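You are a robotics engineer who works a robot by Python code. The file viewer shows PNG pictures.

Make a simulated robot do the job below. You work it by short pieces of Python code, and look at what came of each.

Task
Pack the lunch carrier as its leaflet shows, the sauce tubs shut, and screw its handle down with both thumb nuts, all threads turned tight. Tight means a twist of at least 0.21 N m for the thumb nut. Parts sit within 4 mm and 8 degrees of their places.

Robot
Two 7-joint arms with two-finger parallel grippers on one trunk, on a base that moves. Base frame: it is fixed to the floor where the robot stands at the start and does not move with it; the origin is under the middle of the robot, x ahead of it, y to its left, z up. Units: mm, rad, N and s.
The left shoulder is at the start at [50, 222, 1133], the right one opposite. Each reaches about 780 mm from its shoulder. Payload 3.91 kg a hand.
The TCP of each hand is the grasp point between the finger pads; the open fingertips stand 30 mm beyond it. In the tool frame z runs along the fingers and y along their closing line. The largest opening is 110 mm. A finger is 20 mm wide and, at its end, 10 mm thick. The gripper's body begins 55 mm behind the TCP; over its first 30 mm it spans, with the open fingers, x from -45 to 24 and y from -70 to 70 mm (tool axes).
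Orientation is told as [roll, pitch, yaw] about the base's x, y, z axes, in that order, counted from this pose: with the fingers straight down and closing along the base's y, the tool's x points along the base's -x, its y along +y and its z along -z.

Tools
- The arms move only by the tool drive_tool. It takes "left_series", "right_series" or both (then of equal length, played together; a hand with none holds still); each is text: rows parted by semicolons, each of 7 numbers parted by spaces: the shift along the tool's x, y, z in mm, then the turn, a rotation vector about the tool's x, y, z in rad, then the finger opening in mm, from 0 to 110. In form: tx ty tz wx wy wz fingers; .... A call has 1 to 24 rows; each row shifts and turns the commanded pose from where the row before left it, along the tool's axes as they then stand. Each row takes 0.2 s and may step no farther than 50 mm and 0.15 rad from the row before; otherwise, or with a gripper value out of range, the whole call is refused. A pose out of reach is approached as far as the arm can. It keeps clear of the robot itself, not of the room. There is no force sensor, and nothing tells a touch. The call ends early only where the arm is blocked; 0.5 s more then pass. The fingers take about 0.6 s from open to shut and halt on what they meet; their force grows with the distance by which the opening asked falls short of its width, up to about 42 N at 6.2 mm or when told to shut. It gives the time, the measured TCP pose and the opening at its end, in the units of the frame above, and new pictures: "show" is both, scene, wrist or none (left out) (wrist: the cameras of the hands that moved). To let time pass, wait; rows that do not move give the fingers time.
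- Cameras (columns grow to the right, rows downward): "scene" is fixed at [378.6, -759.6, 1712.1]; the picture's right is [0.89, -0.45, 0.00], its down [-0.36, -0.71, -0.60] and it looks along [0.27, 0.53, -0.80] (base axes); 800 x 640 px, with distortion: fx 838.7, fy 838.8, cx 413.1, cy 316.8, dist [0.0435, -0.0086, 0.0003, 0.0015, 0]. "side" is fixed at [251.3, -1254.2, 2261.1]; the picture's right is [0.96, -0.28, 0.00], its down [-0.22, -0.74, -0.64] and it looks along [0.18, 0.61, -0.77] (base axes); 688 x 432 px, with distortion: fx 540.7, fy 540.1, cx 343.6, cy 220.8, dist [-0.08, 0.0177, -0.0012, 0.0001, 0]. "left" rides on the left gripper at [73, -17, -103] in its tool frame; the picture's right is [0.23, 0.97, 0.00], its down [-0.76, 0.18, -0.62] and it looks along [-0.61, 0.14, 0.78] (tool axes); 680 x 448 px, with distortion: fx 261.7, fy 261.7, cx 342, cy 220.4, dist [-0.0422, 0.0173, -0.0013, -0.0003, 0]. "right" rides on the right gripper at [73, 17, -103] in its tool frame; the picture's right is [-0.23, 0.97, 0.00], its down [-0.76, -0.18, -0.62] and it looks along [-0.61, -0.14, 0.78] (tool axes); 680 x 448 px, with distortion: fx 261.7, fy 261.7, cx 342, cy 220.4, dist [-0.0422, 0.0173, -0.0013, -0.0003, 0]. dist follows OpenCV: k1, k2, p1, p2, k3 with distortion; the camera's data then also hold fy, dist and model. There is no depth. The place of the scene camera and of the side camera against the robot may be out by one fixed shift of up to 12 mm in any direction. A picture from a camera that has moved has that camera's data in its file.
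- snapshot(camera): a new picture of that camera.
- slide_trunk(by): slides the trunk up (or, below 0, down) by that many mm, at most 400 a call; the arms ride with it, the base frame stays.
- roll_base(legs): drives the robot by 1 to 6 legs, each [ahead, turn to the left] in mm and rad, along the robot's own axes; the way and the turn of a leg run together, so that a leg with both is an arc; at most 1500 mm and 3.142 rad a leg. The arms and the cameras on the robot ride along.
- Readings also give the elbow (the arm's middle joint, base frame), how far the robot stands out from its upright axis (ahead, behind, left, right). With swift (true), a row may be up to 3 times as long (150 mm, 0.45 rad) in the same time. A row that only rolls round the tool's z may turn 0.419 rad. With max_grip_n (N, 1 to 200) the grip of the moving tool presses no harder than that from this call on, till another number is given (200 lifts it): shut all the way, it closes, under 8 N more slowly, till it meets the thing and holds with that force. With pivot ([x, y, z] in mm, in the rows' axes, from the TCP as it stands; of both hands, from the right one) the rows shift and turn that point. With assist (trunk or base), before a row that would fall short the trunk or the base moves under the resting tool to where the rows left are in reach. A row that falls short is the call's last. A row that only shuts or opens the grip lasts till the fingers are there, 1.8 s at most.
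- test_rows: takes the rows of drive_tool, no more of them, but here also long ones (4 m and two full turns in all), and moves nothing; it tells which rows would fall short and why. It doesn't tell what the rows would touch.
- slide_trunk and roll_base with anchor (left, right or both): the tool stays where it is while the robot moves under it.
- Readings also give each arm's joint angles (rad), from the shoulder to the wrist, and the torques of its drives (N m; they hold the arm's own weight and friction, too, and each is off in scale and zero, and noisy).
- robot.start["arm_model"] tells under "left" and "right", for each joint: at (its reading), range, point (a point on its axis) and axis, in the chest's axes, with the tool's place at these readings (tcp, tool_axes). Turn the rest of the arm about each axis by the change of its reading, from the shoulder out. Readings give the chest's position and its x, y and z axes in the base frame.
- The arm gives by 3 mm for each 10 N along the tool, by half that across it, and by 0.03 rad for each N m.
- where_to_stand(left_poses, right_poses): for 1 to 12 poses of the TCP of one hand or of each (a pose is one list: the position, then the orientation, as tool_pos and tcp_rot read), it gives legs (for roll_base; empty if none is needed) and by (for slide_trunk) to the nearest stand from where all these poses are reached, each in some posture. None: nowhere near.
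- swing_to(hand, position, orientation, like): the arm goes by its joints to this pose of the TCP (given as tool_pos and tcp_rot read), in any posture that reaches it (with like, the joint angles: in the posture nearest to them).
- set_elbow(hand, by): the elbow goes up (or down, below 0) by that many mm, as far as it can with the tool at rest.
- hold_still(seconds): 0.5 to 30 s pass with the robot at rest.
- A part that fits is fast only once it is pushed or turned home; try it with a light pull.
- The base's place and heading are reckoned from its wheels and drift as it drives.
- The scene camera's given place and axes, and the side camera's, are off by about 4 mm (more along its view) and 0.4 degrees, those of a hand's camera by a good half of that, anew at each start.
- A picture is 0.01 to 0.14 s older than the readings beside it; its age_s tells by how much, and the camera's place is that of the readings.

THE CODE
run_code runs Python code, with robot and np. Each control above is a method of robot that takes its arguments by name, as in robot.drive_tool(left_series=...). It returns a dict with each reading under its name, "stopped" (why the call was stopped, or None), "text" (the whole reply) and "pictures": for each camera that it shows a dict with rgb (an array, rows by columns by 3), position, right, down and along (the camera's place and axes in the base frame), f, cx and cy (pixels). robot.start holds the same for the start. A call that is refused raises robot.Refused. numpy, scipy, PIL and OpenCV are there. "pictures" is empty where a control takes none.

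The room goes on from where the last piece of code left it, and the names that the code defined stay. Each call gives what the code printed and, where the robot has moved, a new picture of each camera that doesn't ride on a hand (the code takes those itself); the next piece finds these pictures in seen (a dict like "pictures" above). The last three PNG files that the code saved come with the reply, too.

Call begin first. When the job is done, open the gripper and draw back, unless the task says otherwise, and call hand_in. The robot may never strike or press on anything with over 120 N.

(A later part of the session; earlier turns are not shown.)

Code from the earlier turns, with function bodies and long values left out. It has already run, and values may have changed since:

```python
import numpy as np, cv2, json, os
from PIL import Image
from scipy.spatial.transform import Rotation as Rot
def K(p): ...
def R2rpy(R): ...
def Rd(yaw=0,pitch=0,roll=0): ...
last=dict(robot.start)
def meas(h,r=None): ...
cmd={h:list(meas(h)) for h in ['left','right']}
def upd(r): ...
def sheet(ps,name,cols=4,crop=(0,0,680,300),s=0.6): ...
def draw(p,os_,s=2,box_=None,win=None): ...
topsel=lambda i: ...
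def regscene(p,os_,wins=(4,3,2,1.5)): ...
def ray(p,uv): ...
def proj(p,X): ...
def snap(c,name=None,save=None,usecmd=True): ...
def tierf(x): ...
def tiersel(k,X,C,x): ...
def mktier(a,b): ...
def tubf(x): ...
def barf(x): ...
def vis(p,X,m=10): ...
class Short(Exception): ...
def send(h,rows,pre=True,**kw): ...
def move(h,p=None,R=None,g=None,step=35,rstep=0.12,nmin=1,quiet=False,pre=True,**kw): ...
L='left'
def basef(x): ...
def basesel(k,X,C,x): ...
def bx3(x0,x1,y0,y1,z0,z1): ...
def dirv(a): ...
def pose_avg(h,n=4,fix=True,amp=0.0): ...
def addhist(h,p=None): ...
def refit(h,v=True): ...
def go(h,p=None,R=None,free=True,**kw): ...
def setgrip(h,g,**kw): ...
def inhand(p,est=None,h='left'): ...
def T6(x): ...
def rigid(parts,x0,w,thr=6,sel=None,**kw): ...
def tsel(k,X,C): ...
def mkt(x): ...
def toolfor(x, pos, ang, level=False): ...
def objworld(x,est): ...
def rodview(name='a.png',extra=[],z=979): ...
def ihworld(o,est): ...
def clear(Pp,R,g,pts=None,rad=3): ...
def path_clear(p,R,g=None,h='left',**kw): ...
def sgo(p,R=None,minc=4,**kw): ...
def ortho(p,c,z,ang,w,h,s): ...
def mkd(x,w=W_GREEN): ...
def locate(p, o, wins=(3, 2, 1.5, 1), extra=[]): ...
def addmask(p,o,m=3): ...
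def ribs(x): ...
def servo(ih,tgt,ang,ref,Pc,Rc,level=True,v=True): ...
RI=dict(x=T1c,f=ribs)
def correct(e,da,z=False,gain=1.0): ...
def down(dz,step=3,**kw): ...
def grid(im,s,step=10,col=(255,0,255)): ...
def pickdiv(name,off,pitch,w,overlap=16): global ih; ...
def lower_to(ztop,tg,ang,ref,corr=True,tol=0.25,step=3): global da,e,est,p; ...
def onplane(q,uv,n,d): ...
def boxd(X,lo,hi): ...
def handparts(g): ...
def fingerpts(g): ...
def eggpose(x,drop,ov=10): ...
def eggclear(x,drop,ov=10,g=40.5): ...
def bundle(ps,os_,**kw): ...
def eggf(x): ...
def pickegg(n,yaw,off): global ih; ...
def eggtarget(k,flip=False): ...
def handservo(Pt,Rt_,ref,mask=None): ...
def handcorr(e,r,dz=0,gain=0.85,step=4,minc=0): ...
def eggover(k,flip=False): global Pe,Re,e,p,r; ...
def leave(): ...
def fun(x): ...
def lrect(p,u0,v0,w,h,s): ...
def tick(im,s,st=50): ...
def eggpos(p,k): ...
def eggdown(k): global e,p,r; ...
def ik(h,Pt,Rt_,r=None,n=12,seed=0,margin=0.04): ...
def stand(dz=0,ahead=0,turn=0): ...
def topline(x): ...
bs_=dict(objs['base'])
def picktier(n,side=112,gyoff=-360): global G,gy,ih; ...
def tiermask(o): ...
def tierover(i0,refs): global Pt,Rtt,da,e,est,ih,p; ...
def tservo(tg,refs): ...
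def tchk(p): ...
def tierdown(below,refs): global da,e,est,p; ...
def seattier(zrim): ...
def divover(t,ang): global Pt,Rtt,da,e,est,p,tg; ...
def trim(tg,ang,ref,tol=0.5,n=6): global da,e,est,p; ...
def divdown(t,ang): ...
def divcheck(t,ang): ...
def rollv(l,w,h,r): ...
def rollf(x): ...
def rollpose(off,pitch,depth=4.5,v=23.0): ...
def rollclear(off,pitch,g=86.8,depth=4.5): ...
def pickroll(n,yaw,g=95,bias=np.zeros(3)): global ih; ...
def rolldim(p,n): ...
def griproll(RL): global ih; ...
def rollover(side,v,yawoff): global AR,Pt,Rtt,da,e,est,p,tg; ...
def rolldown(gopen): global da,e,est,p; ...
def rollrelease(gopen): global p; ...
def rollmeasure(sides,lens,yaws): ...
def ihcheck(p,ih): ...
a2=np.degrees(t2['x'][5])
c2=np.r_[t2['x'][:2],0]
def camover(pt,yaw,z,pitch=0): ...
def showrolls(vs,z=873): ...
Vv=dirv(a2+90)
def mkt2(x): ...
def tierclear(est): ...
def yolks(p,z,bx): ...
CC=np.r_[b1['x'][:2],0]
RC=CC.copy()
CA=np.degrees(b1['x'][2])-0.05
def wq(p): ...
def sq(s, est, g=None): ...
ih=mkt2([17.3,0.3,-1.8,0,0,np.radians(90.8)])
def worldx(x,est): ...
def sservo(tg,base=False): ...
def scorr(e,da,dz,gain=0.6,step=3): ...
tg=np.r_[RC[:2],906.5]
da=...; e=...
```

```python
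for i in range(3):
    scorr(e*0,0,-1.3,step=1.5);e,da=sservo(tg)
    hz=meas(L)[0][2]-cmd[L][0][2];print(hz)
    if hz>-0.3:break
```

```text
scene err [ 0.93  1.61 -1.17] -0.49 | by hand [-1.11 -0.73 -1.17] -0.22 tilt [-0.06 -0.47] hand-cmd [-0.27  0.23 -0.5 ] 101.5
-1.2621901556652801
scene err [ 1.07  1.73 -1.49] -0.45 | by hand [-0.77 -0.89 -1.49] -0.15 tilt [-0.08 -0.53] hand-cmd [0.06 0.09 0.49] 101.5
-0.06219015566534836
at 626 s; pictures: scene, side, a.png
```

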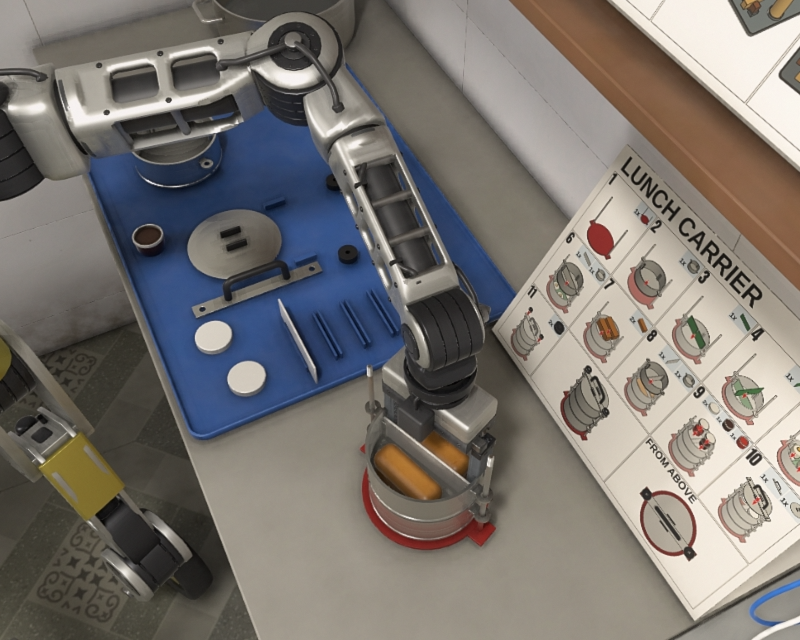

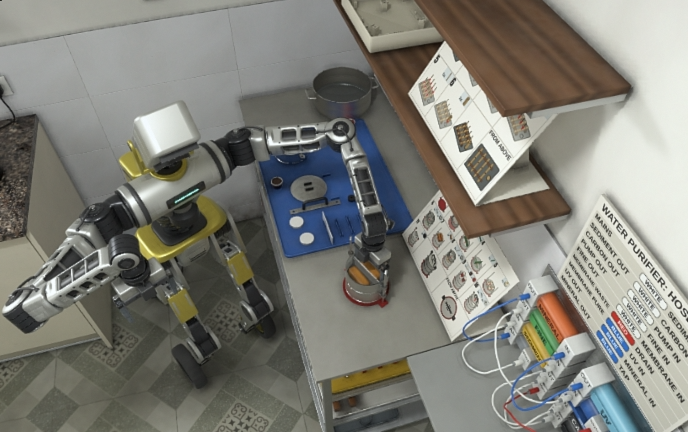

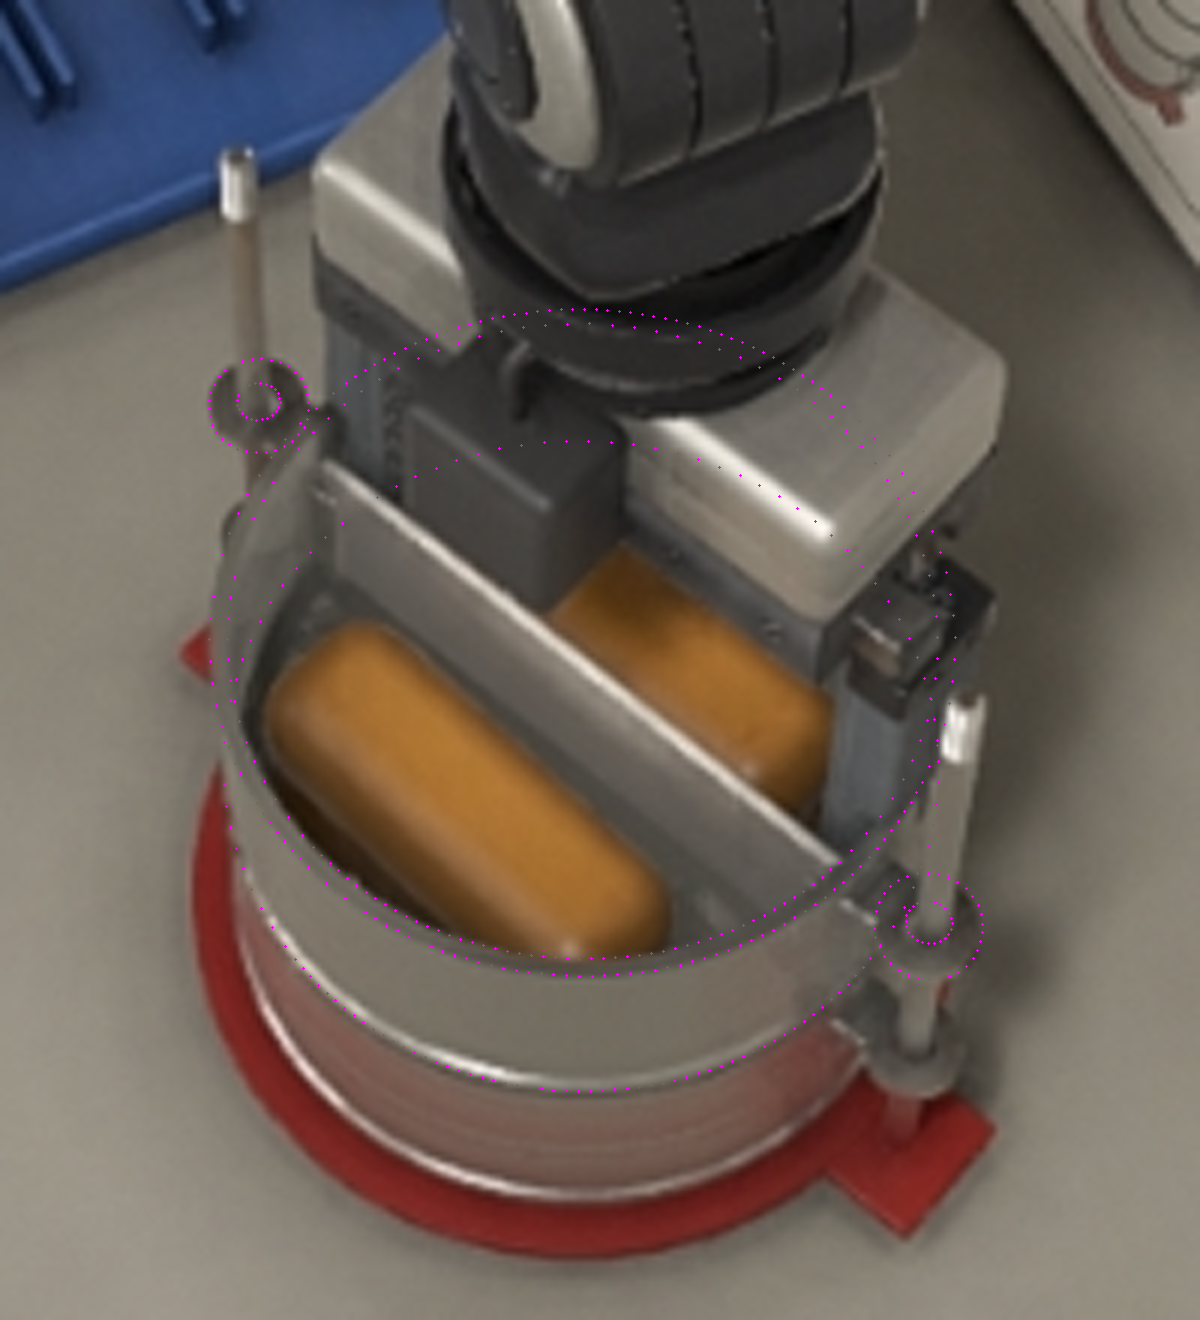

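```python
go(L,cmd[L][0]+[0,0,1.5],free=False,quiet=True)
setgrip(L,88.5,max_grip_n=2.5);upd(robot.hold_still(seconds=0.6));print(last['left_finger_gap'])
ps=[snap(L)];ss=[snap('scene')]
down(-8,step=2);ps.append(snap(L));ss.append(snap('scene'));print(last['left_finger_gap'])
sheet(ps,'a.png',cols=2,crop=(170,40,510,280),s=2.6);sheet(ss,'b.png',cols=2,crop=(340,350,520,560),s=5)
```

```text
gap 88.7 
88.7
88.6
at 631 s; pictures: scene, side, a.png, b.png
```

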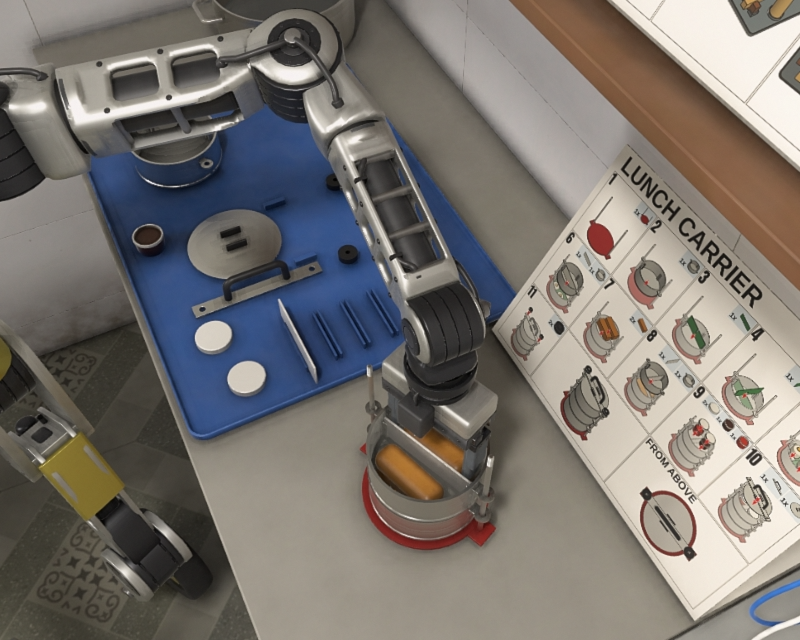

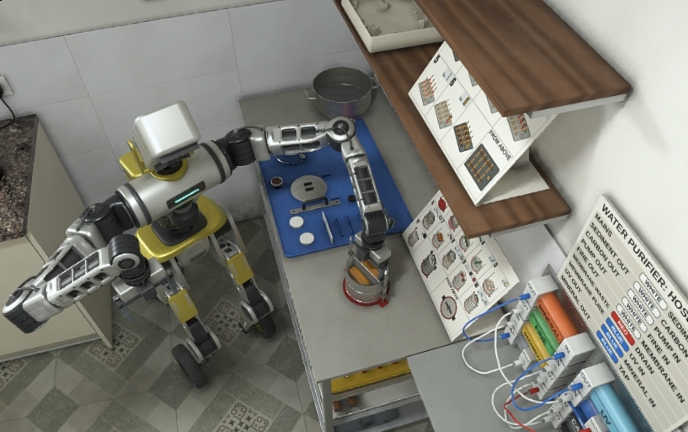

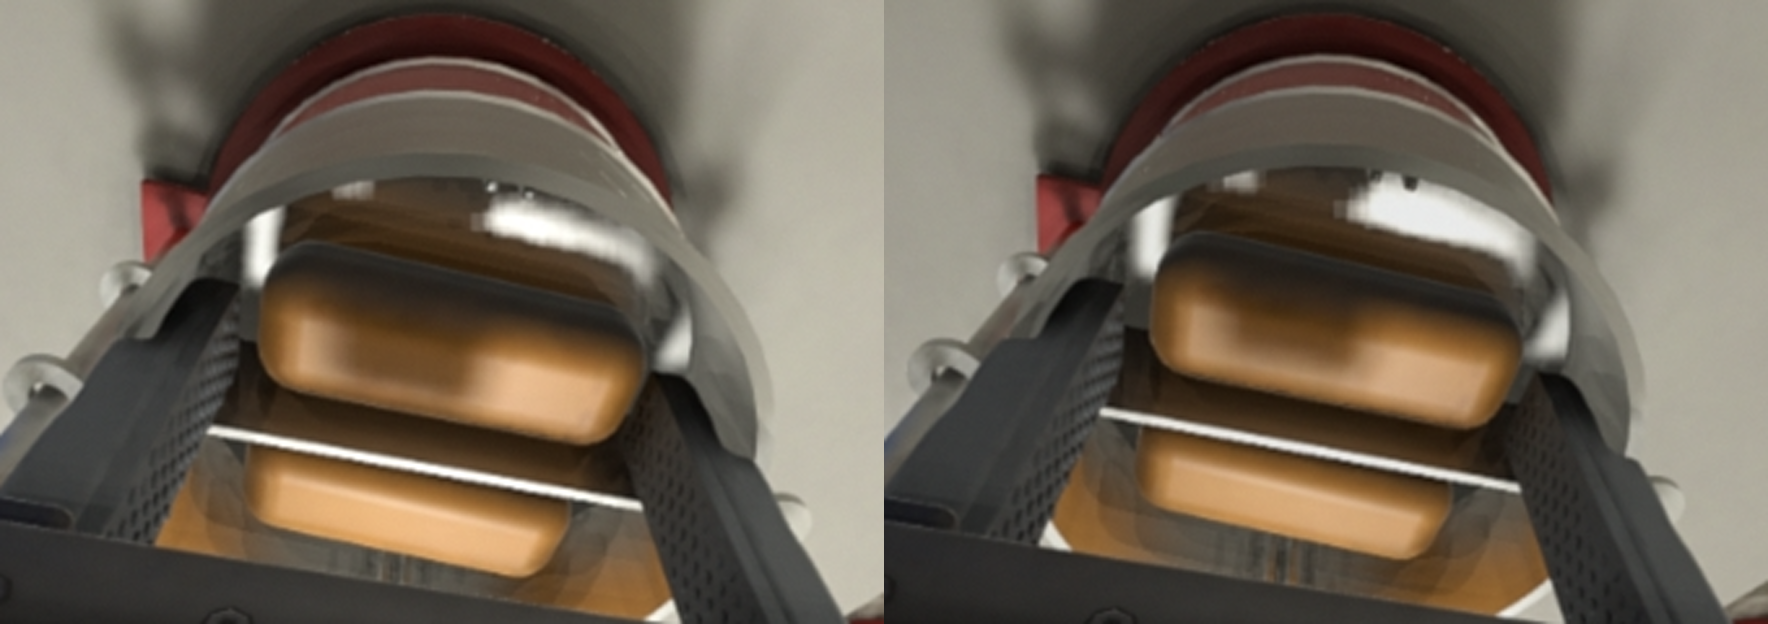

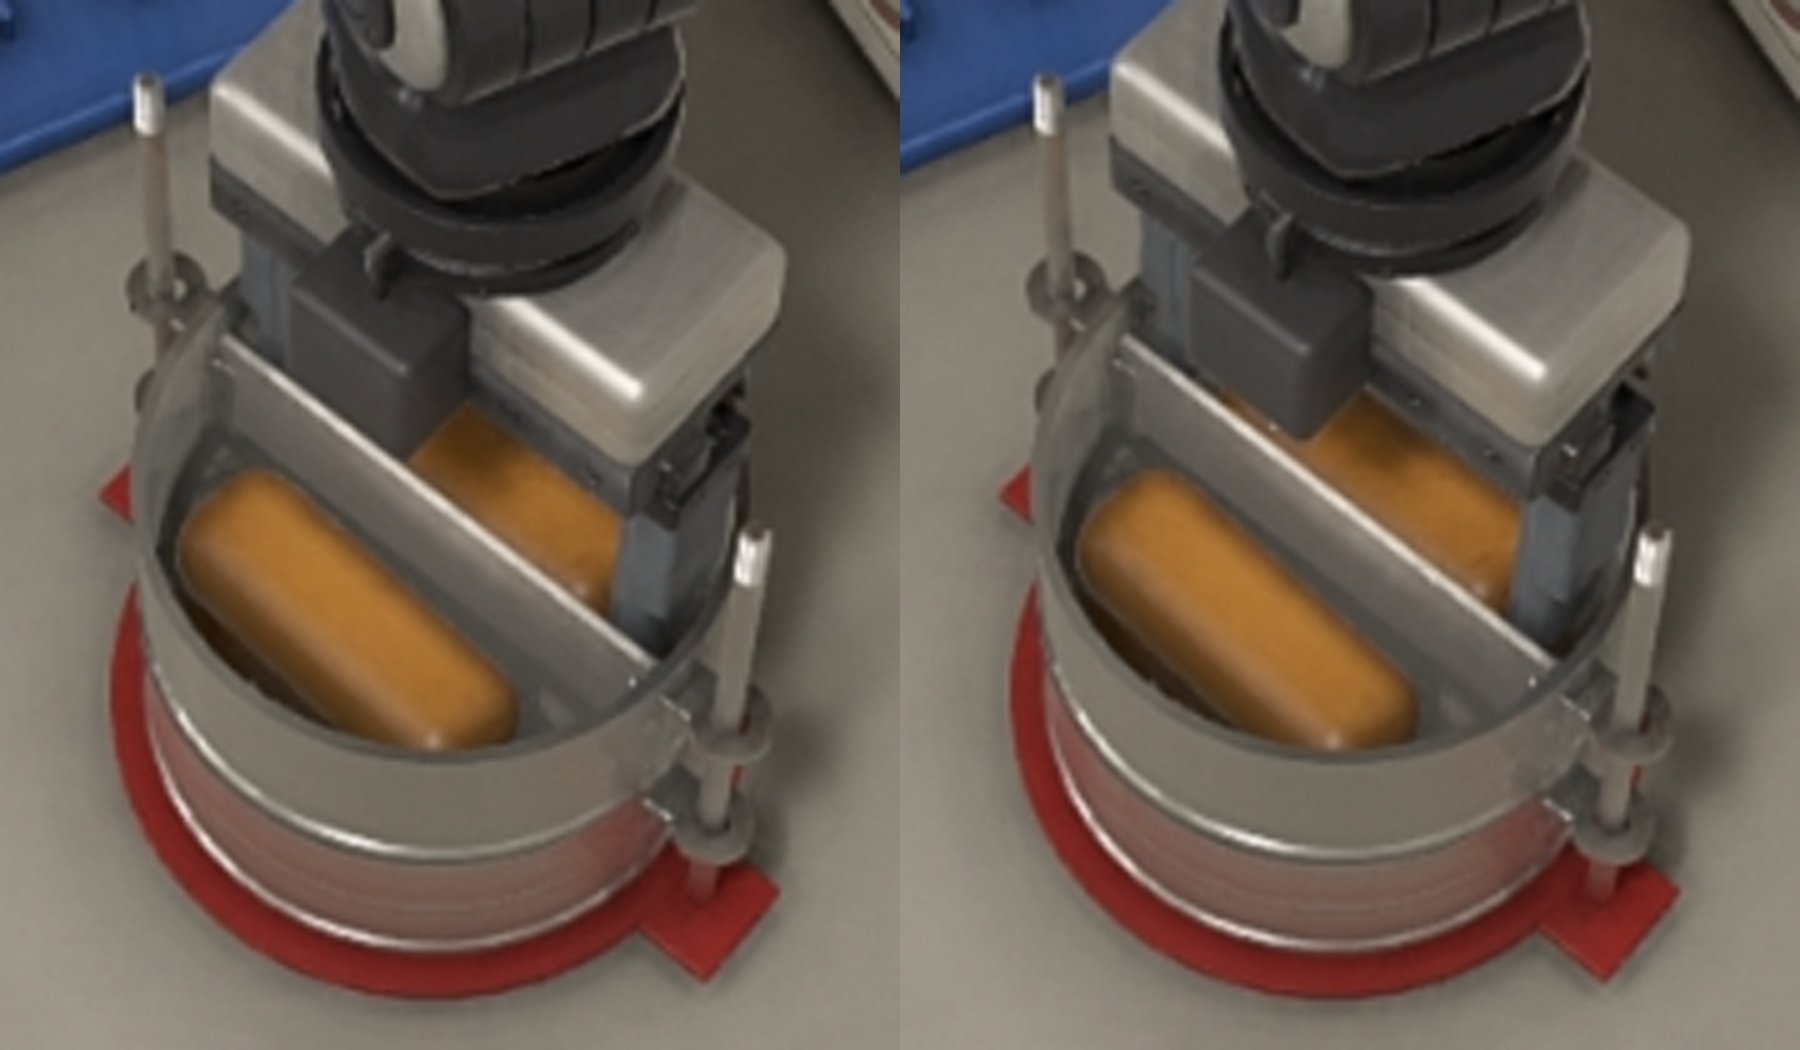

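```python
down(-40,step=6)
s=snap('scene');o=mkt([CC[0],CC[1],906.5,0,0,np.radians(CA)]);o['fix']=[3,4,2];s2=dict(s);s2['mask']=sq(s,meas(L))['mask']
bundle([s2],[o],wins=(2.5,1.5,1),poses=False);print(o['x'][:3]-CC,np.degrees(o['x'][5])-CA)
assert np.abs(o['x'][:2]-CC[:2]).max()<2.5
def tiermeasure(zrim,yaws):
    vs=[]
    sgo(CC+[0,0,zrim+65],quiet=True)
    for yaw in yaws:
        sgo(CC+[0,0,zrim+52],Rd(yaw),g=60,quiet=True);vs.append(snap(L))
    t=mkt([RC[0],RC[1],zrim,0,0,np.radians(CA)])
    bb=dict(bs_);bb['fix']=list(range(10));bb['sel']=lambda k,X,C,x:(k>1)&(X[:,2]>zrim+5)|((k<2)&bs_['sel'](k,X,C,x)&((X[:,:2]-x[:2])@(C[:2]-x[:2])>3000))
    bundle(vs,[t,bb],wins=(3,2,1.5,1));print(t['x'][:3]-RC,np.degrees(t['x'][3:])-[0,0,CA],[q['d'][:3].round(1) for q in vs])
    sheet([draw(p,[t,bs_],s=3,box_=(200,0,500,280)) for p in vs[:2]],'a.png',cols=2,s=1)
    return t,vs
t2,vs=tiermeasure(906.5,[CA-135,CA-45,CA+45])
```

```text
n 218 median |r| 0.212 inl 0.87
[  1.57   0.53 906.5 ] 0.18373451990532885
n 1303 median |r| 0.189 inl 0.85
[  1.27  -0.12 906.41] [0.06 0.14 0.35] [array([ 0.1,  0.2, -0.2]), array([-0.3,  0.2, -0.2]), array([-0.8, -0.2, -0.1])]
at 642 s; pictures: scene, side, a.png
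```

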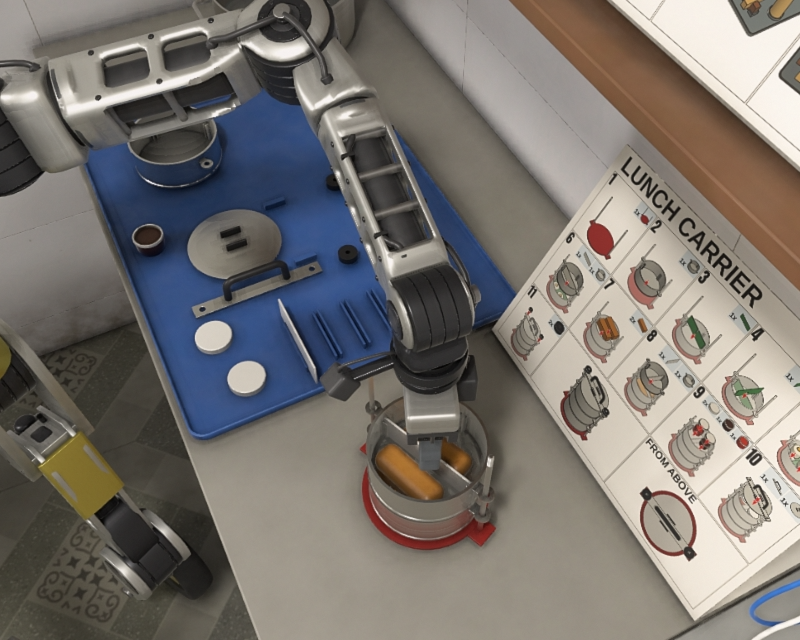

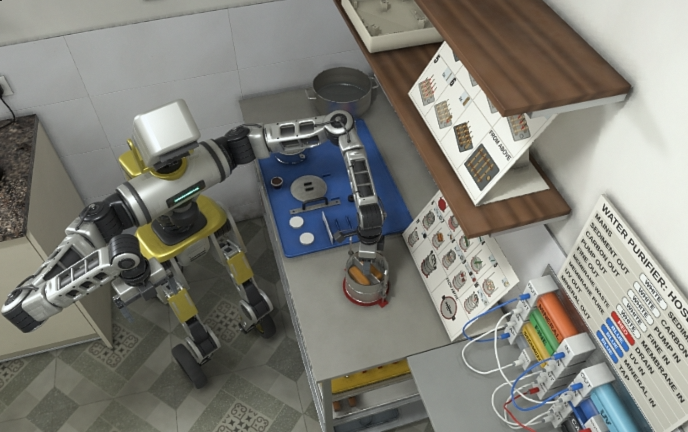

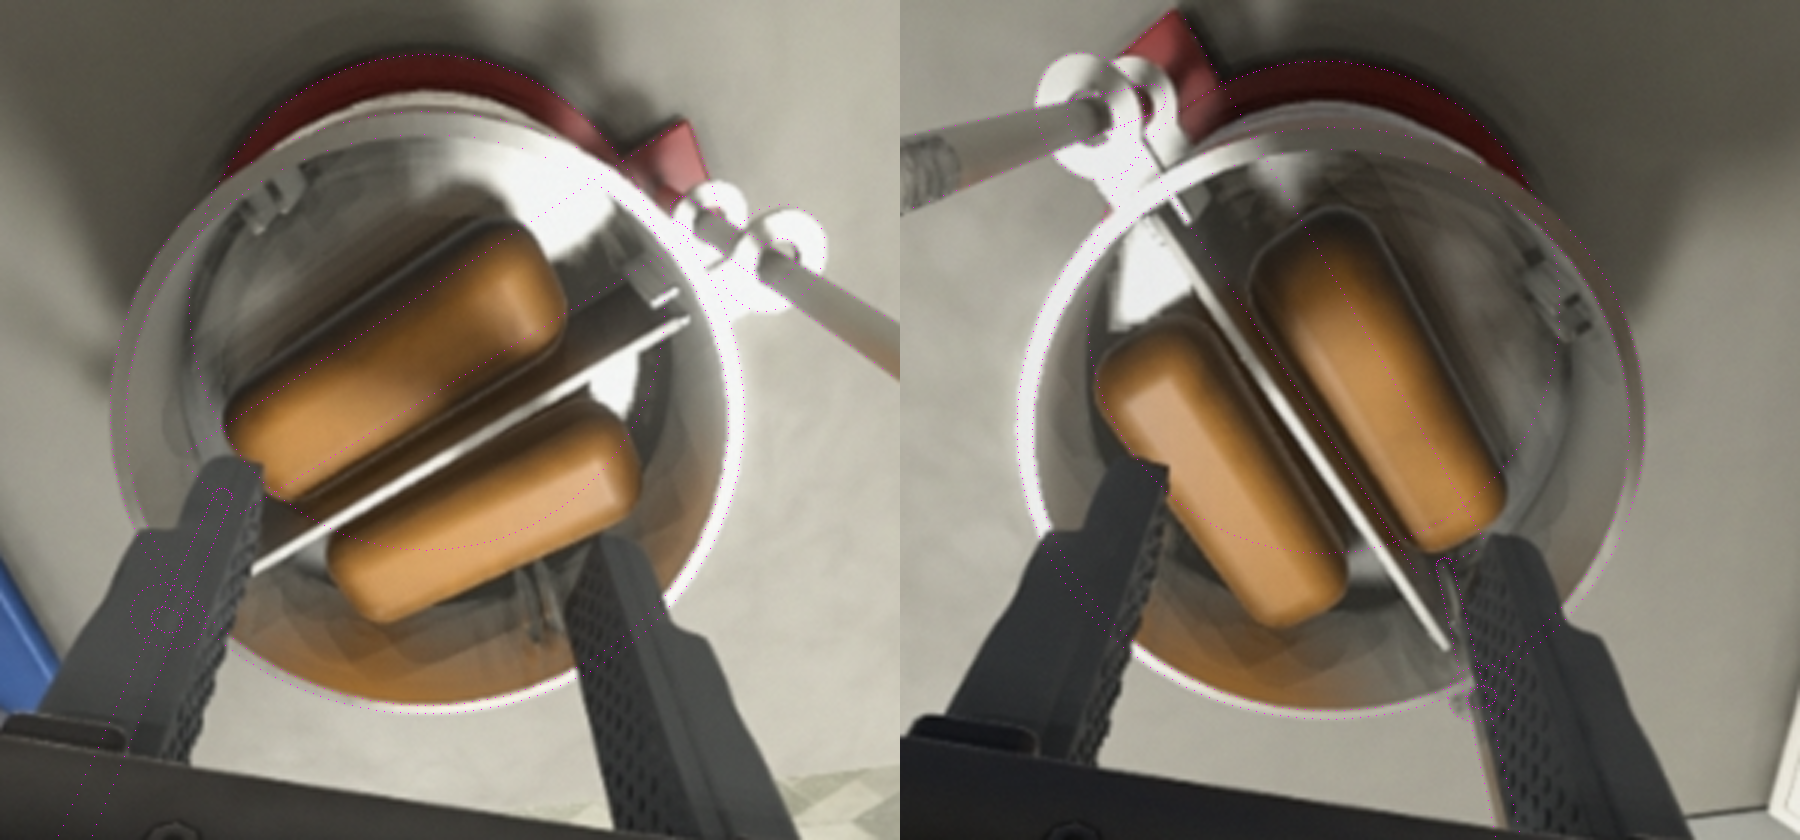

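```python
def topviews(t,specs,z=1020):
    global a2,c2,Vv
    a2=np.degrees(t['x'][5]);c2=np.r_[t['x'][:2],0];Vv=dirv(a2+90);vs=[]
    sgo([cmd[L][0][0],cmd[L][0][1],z],quiet=True,step=20)
    y0=np.degrees(R2rpy(cmd[L][1]))[2]
    for yaw,du,dv_ in specs:
        P_,R_=camover(c2+dv_*Vv+du*dirv(a2),yaw,z,30)
        sgo(P_,R_,quiet=True,g=110);q=snap(L);locate(q,t);vs.append(q)
    return vs
vs=topviews(t2,[(CA-90,0,15),(CA-180,30,-10)])
Image.fromarray(np.hstack(showrolls(vs))).save('a.png')
```

```text
at 651 s; pictures: scene, side, a.png
```

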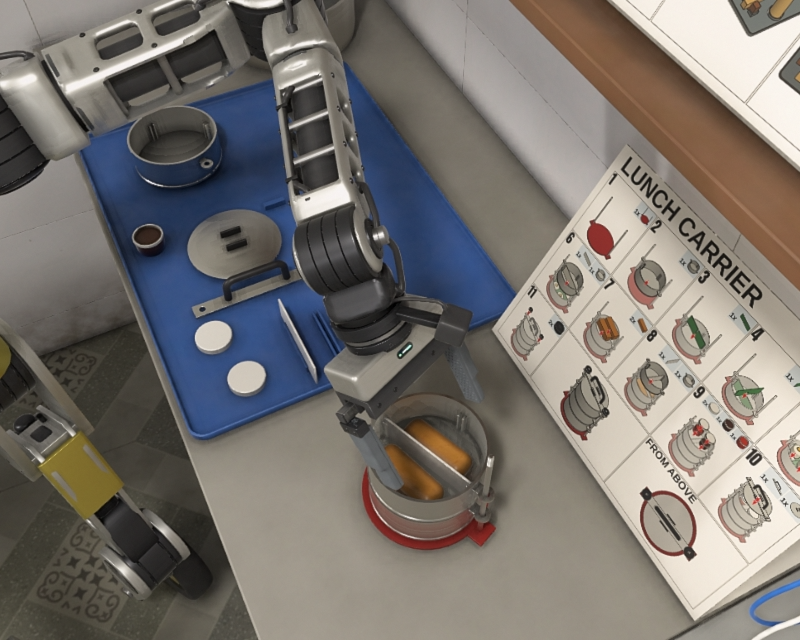

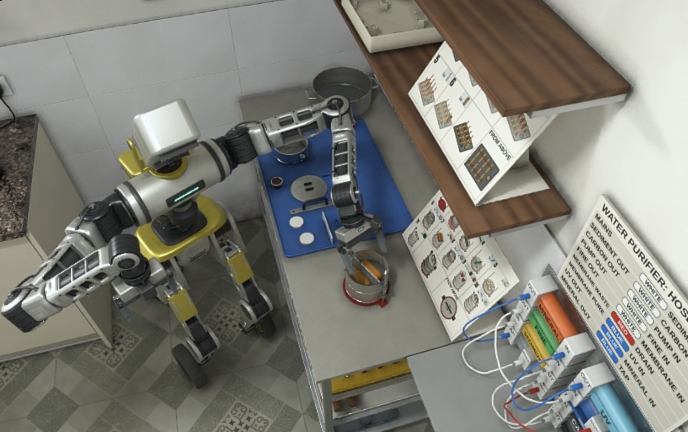

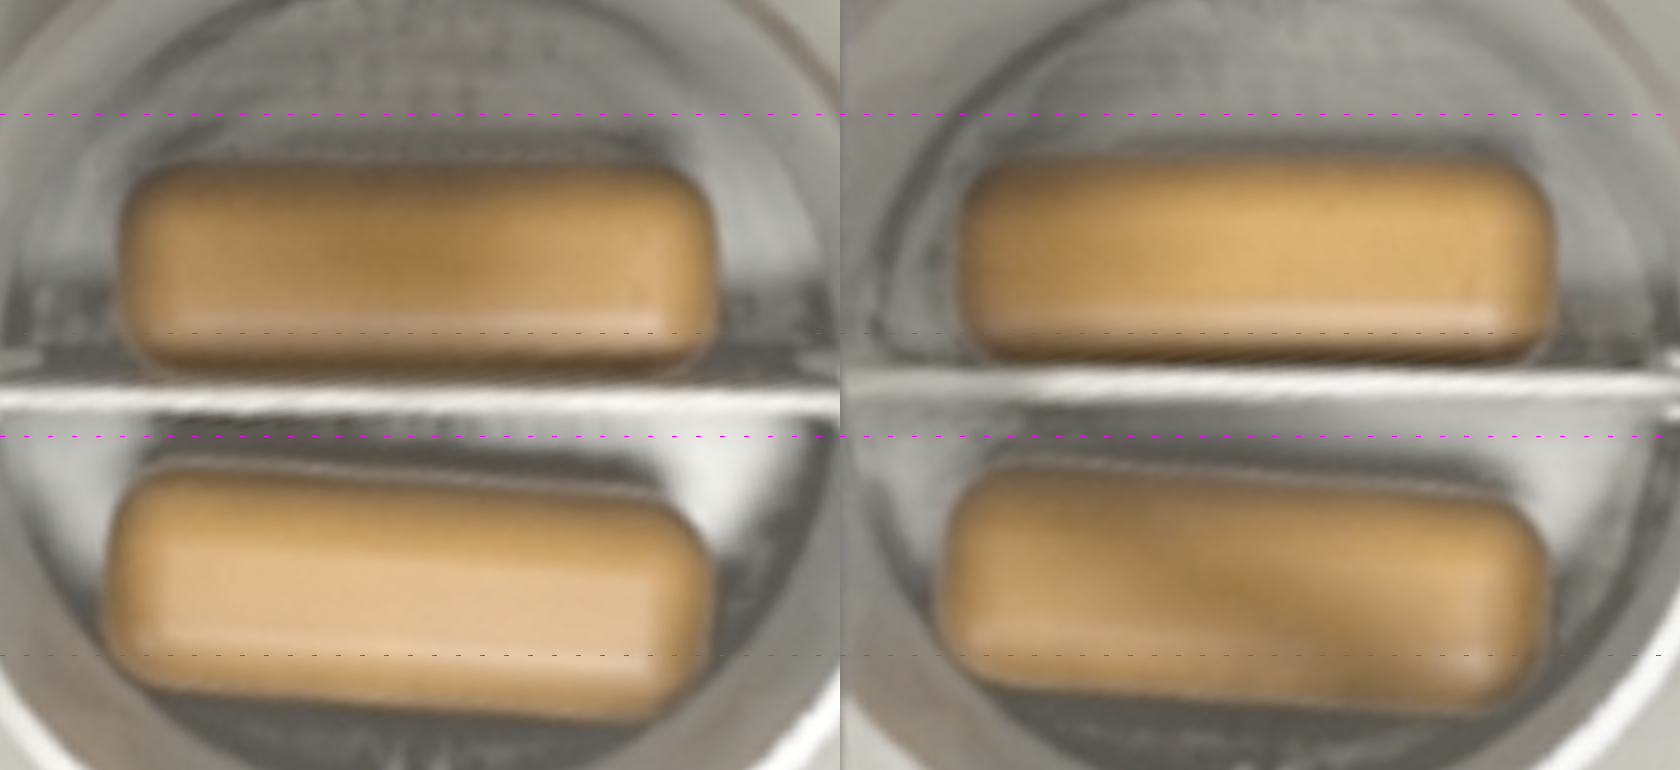

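```python
Rh=Rd(a2-90);Ph=c2-0.2*dirv(a2)+13.0*Vv+[0,0,t2['x'][2]+0.9]
sgo(np.r_[Ph[:2],1020],Rh,quiet=True,g=90,max_grip_n=2.5)
sgo(Ph+[0,0,45],Rh,quiet=True,step=15)
p,e,r=handservo(Ph,Rh,t2);ps=[]
for z in (20,7,2.5,0):
    handcorr(e,r,z-e[2],gain=0.45);p,e,r=handservo(Ph,Rh,t2)
ps.append(p);print(last['left_finger_gap'],'u,v',e@dirv(a2),e@Vv,'hand-cmd',Ph+e-cmd[L][0])
setgrip(L,79.0,max_grip_n=2.5);upd(robot.hold_still(seconds=1.0));print(last['left_finger_gap'])
ps.append(snap(L));est0=locate(ps[-1],t2)
sgo(cmd[L][0]+3.5*Vv,free=False,quiet=True,step=1.2)
p=snap(L);est=locate(p,t2);ps.append(p);d=est[0]-est0[0];print('moved u,v,z',d@dirv(a2),d@Vv,d[2],last['left_finger_gap'])
Image.fromarray(np.hstack(showrolls(ps[1:]))).save('b.png')
```

```text
hand err [-0.75  0.32 43.72] [ 0.41 -0.36  0.14]
  hand err [-0.35  0.95 19.49] [ 0.4  -0.41  0.16]
  hand err [0.36 1.02 7.28] [0.26 0.02 0.13]
  hand err [0.05 0.44 2.74] [-0.22  0.22  0.11]
  hand err [ 0.18  0.73 -0.09] [-0.27  0.31  0.2 ]
89.2 u,v -0.6110228869846586 0.4424028478924211 hand-cmd [-0.11  1.96 -1.27]
gap 80.2 
76.3
moved u,v,z 0.6284511455365066 3.4718659907270917 -0.5282115145156467 78.9
at 663 s; pictures: scene, side, b.png
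```

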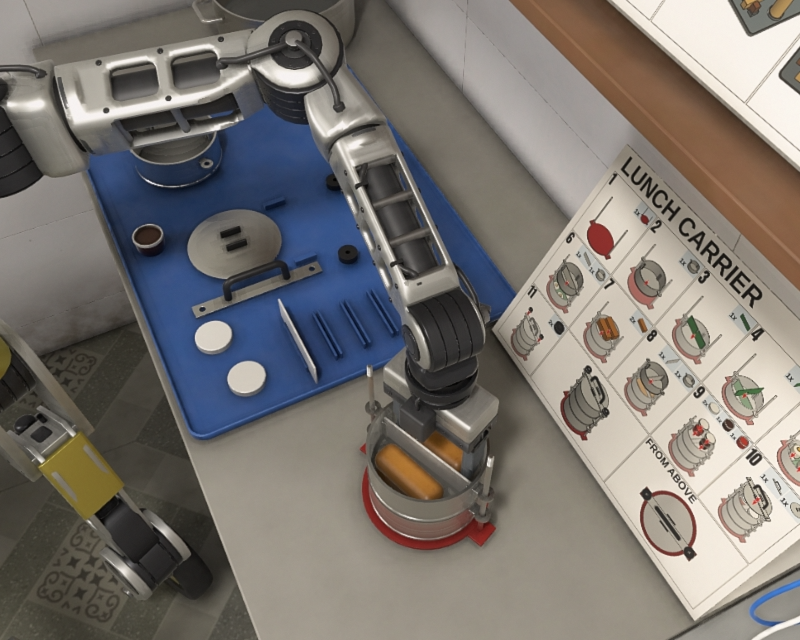

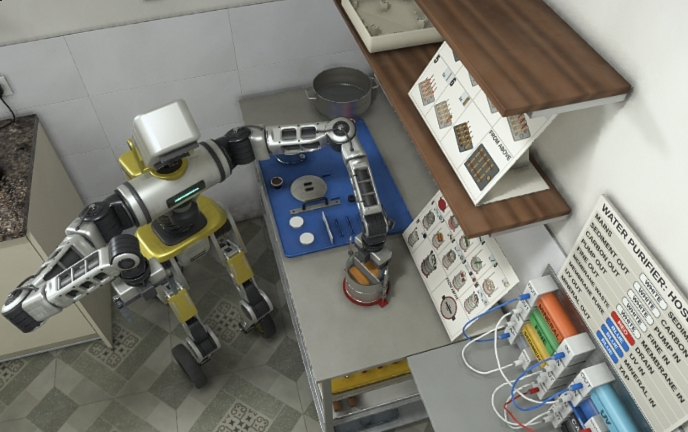

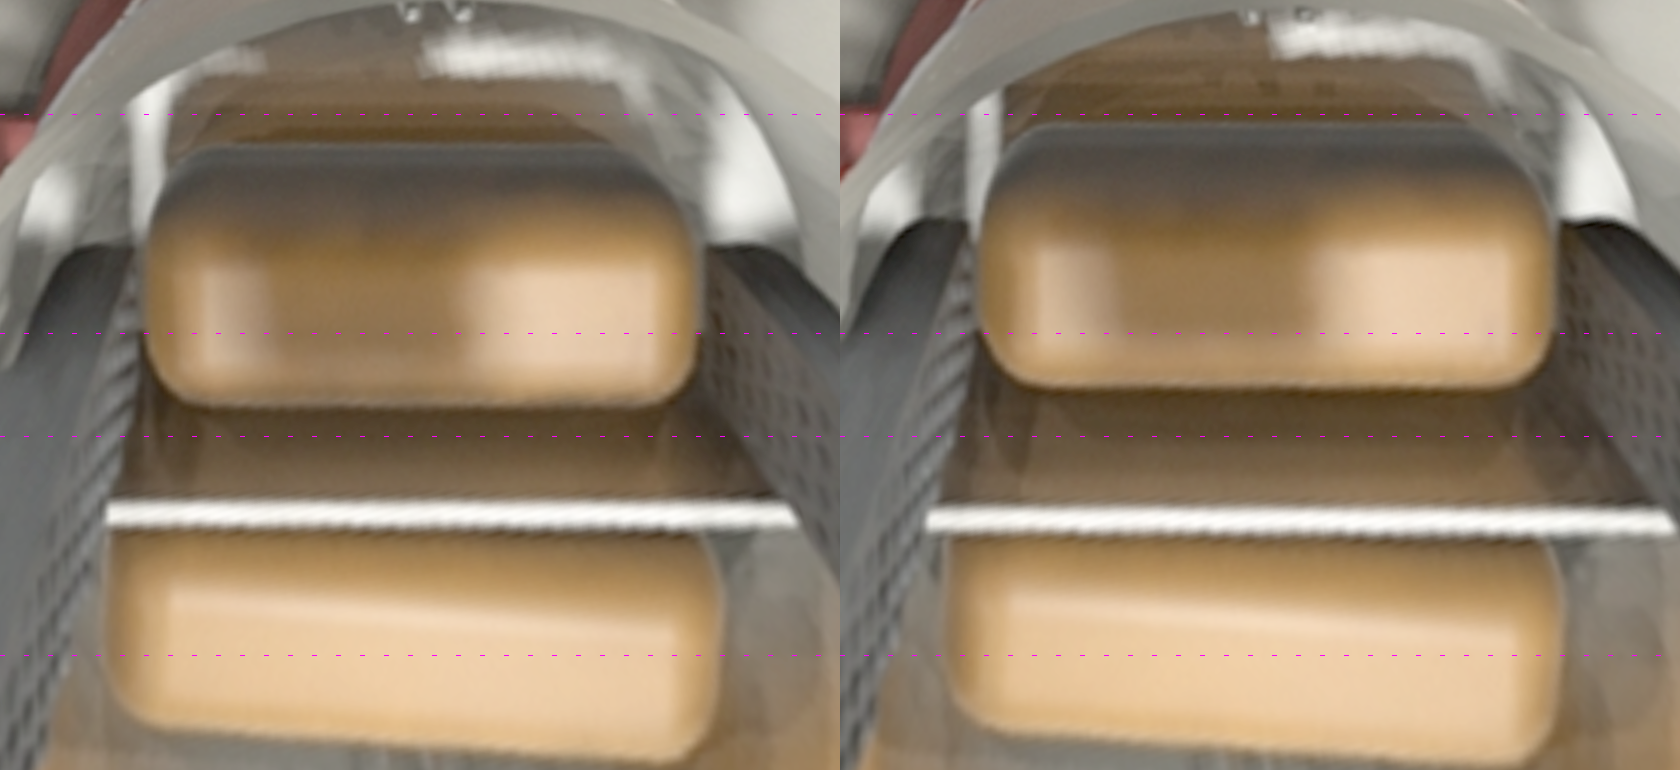

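```python
sgo(cmd[L][0]+3.6*Vv+[0,0,0.6],free=False,quiet=True,step=1.2)
p=snap(L);est=locate(p,t2);ps=[p];d=est[0]-est0[0];print('moved u,v,z',d@dirv(a2),d@Vv,d[2],last['left_finger_gap'],'z',est[0][2])
down(-1.8,step=1.8)
setgrip(L,85.0,max_grip_n=2.5);upd(robot.hold_still(seconds=0.8));print(last['left_finger_gap'])
down(-5,step=1.5)
p=snap(L);est=locate(p,t2);ps.append(p);print(est[0]-cmd[L][0],last['left_finger_gap'])
Image.fromarray(np.hstack(showrolls(ps))).save('b.png')
```

```text
moved u,v,z 0.29326081440516266 6.742959122901218 0.4152568034852493 78.8 z 908.0584163600231
gap 85.1 
85.1
[-0.44  1.06 -1.37] 85.1
at 667 s; pictures: scene, side, b.png
```

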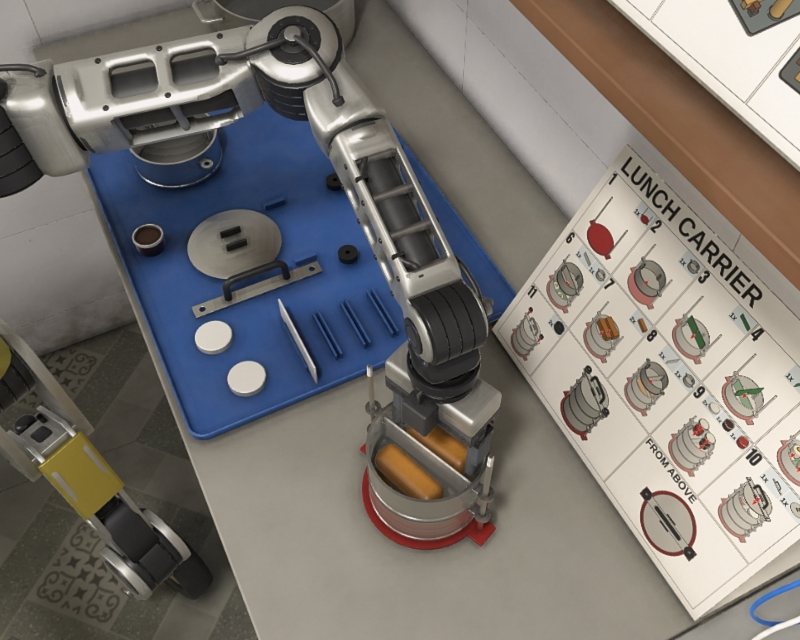

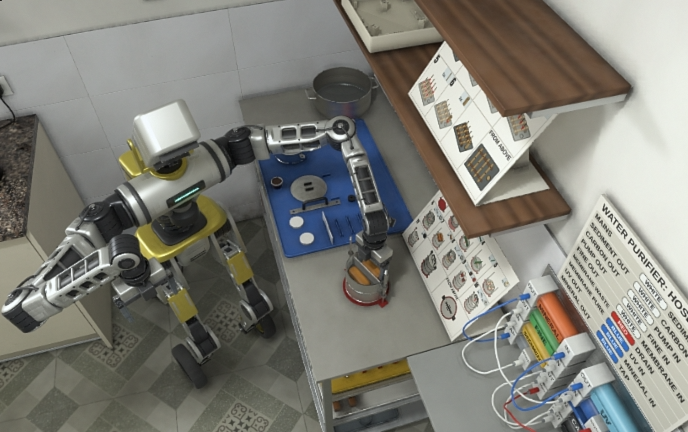

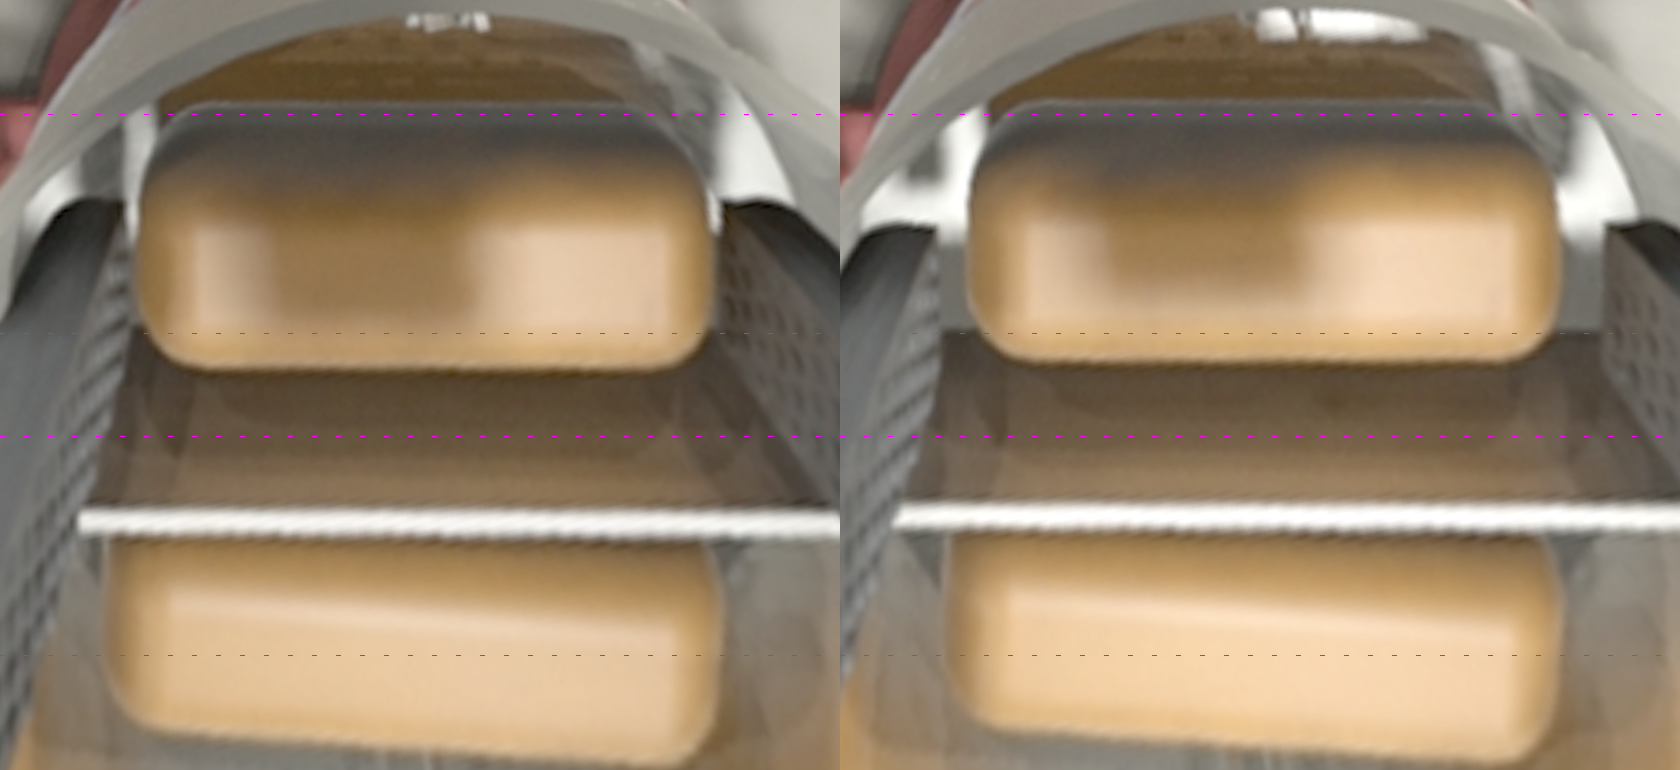

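```python
down(-40,step=8)
p=snap(L);est=locate(p,t2);print(est[0]-cmd[L][0]);assert np.abs(est[0]-cmd[L][0]).max()<3
print(RI)
sgo(CC+[0,0,975],quiet=True,g=86,step=15)
sgo(CC+[0,0,975],Rd(a2),quiet=True)
sgo(c2+[0,0,945],Rd(a2),quiet=True,step=15)
p=snap(L);est=locate(p,t2)
def tierbox(t,u0,u1,v0,v1,z0,z1):
    a=np.degrees(t['x'][5]);return np.array([np.r_[t['x'][:2],t['x'][2]-46.5+z]+u*dirv(a)+v*dirv(a+90) for u in(u0,u1) for v in(v0,v1) for z in(z0,z1)])
rb=dict(x=[0],f=lambda x:[tierbox(t2,k*1.6,k*3.4,sg*56,sg*63,0,30.3) for k in(1,-1) for sg in(1,-1)])
Image.fromarray(draw(p,[t2,rb],s=5,box_=(190,50,510,270))).save('a.png')
```

```text
[-0.24  1.21 -0.58]
{'x': array([ 566.11, -393.33,  906.37,   -0.  ,    0.  ,   -0.91]), 'f': <function ribs at 0x7f85637813a0>}
at 674 s; pictures: scene, side, a.png
```

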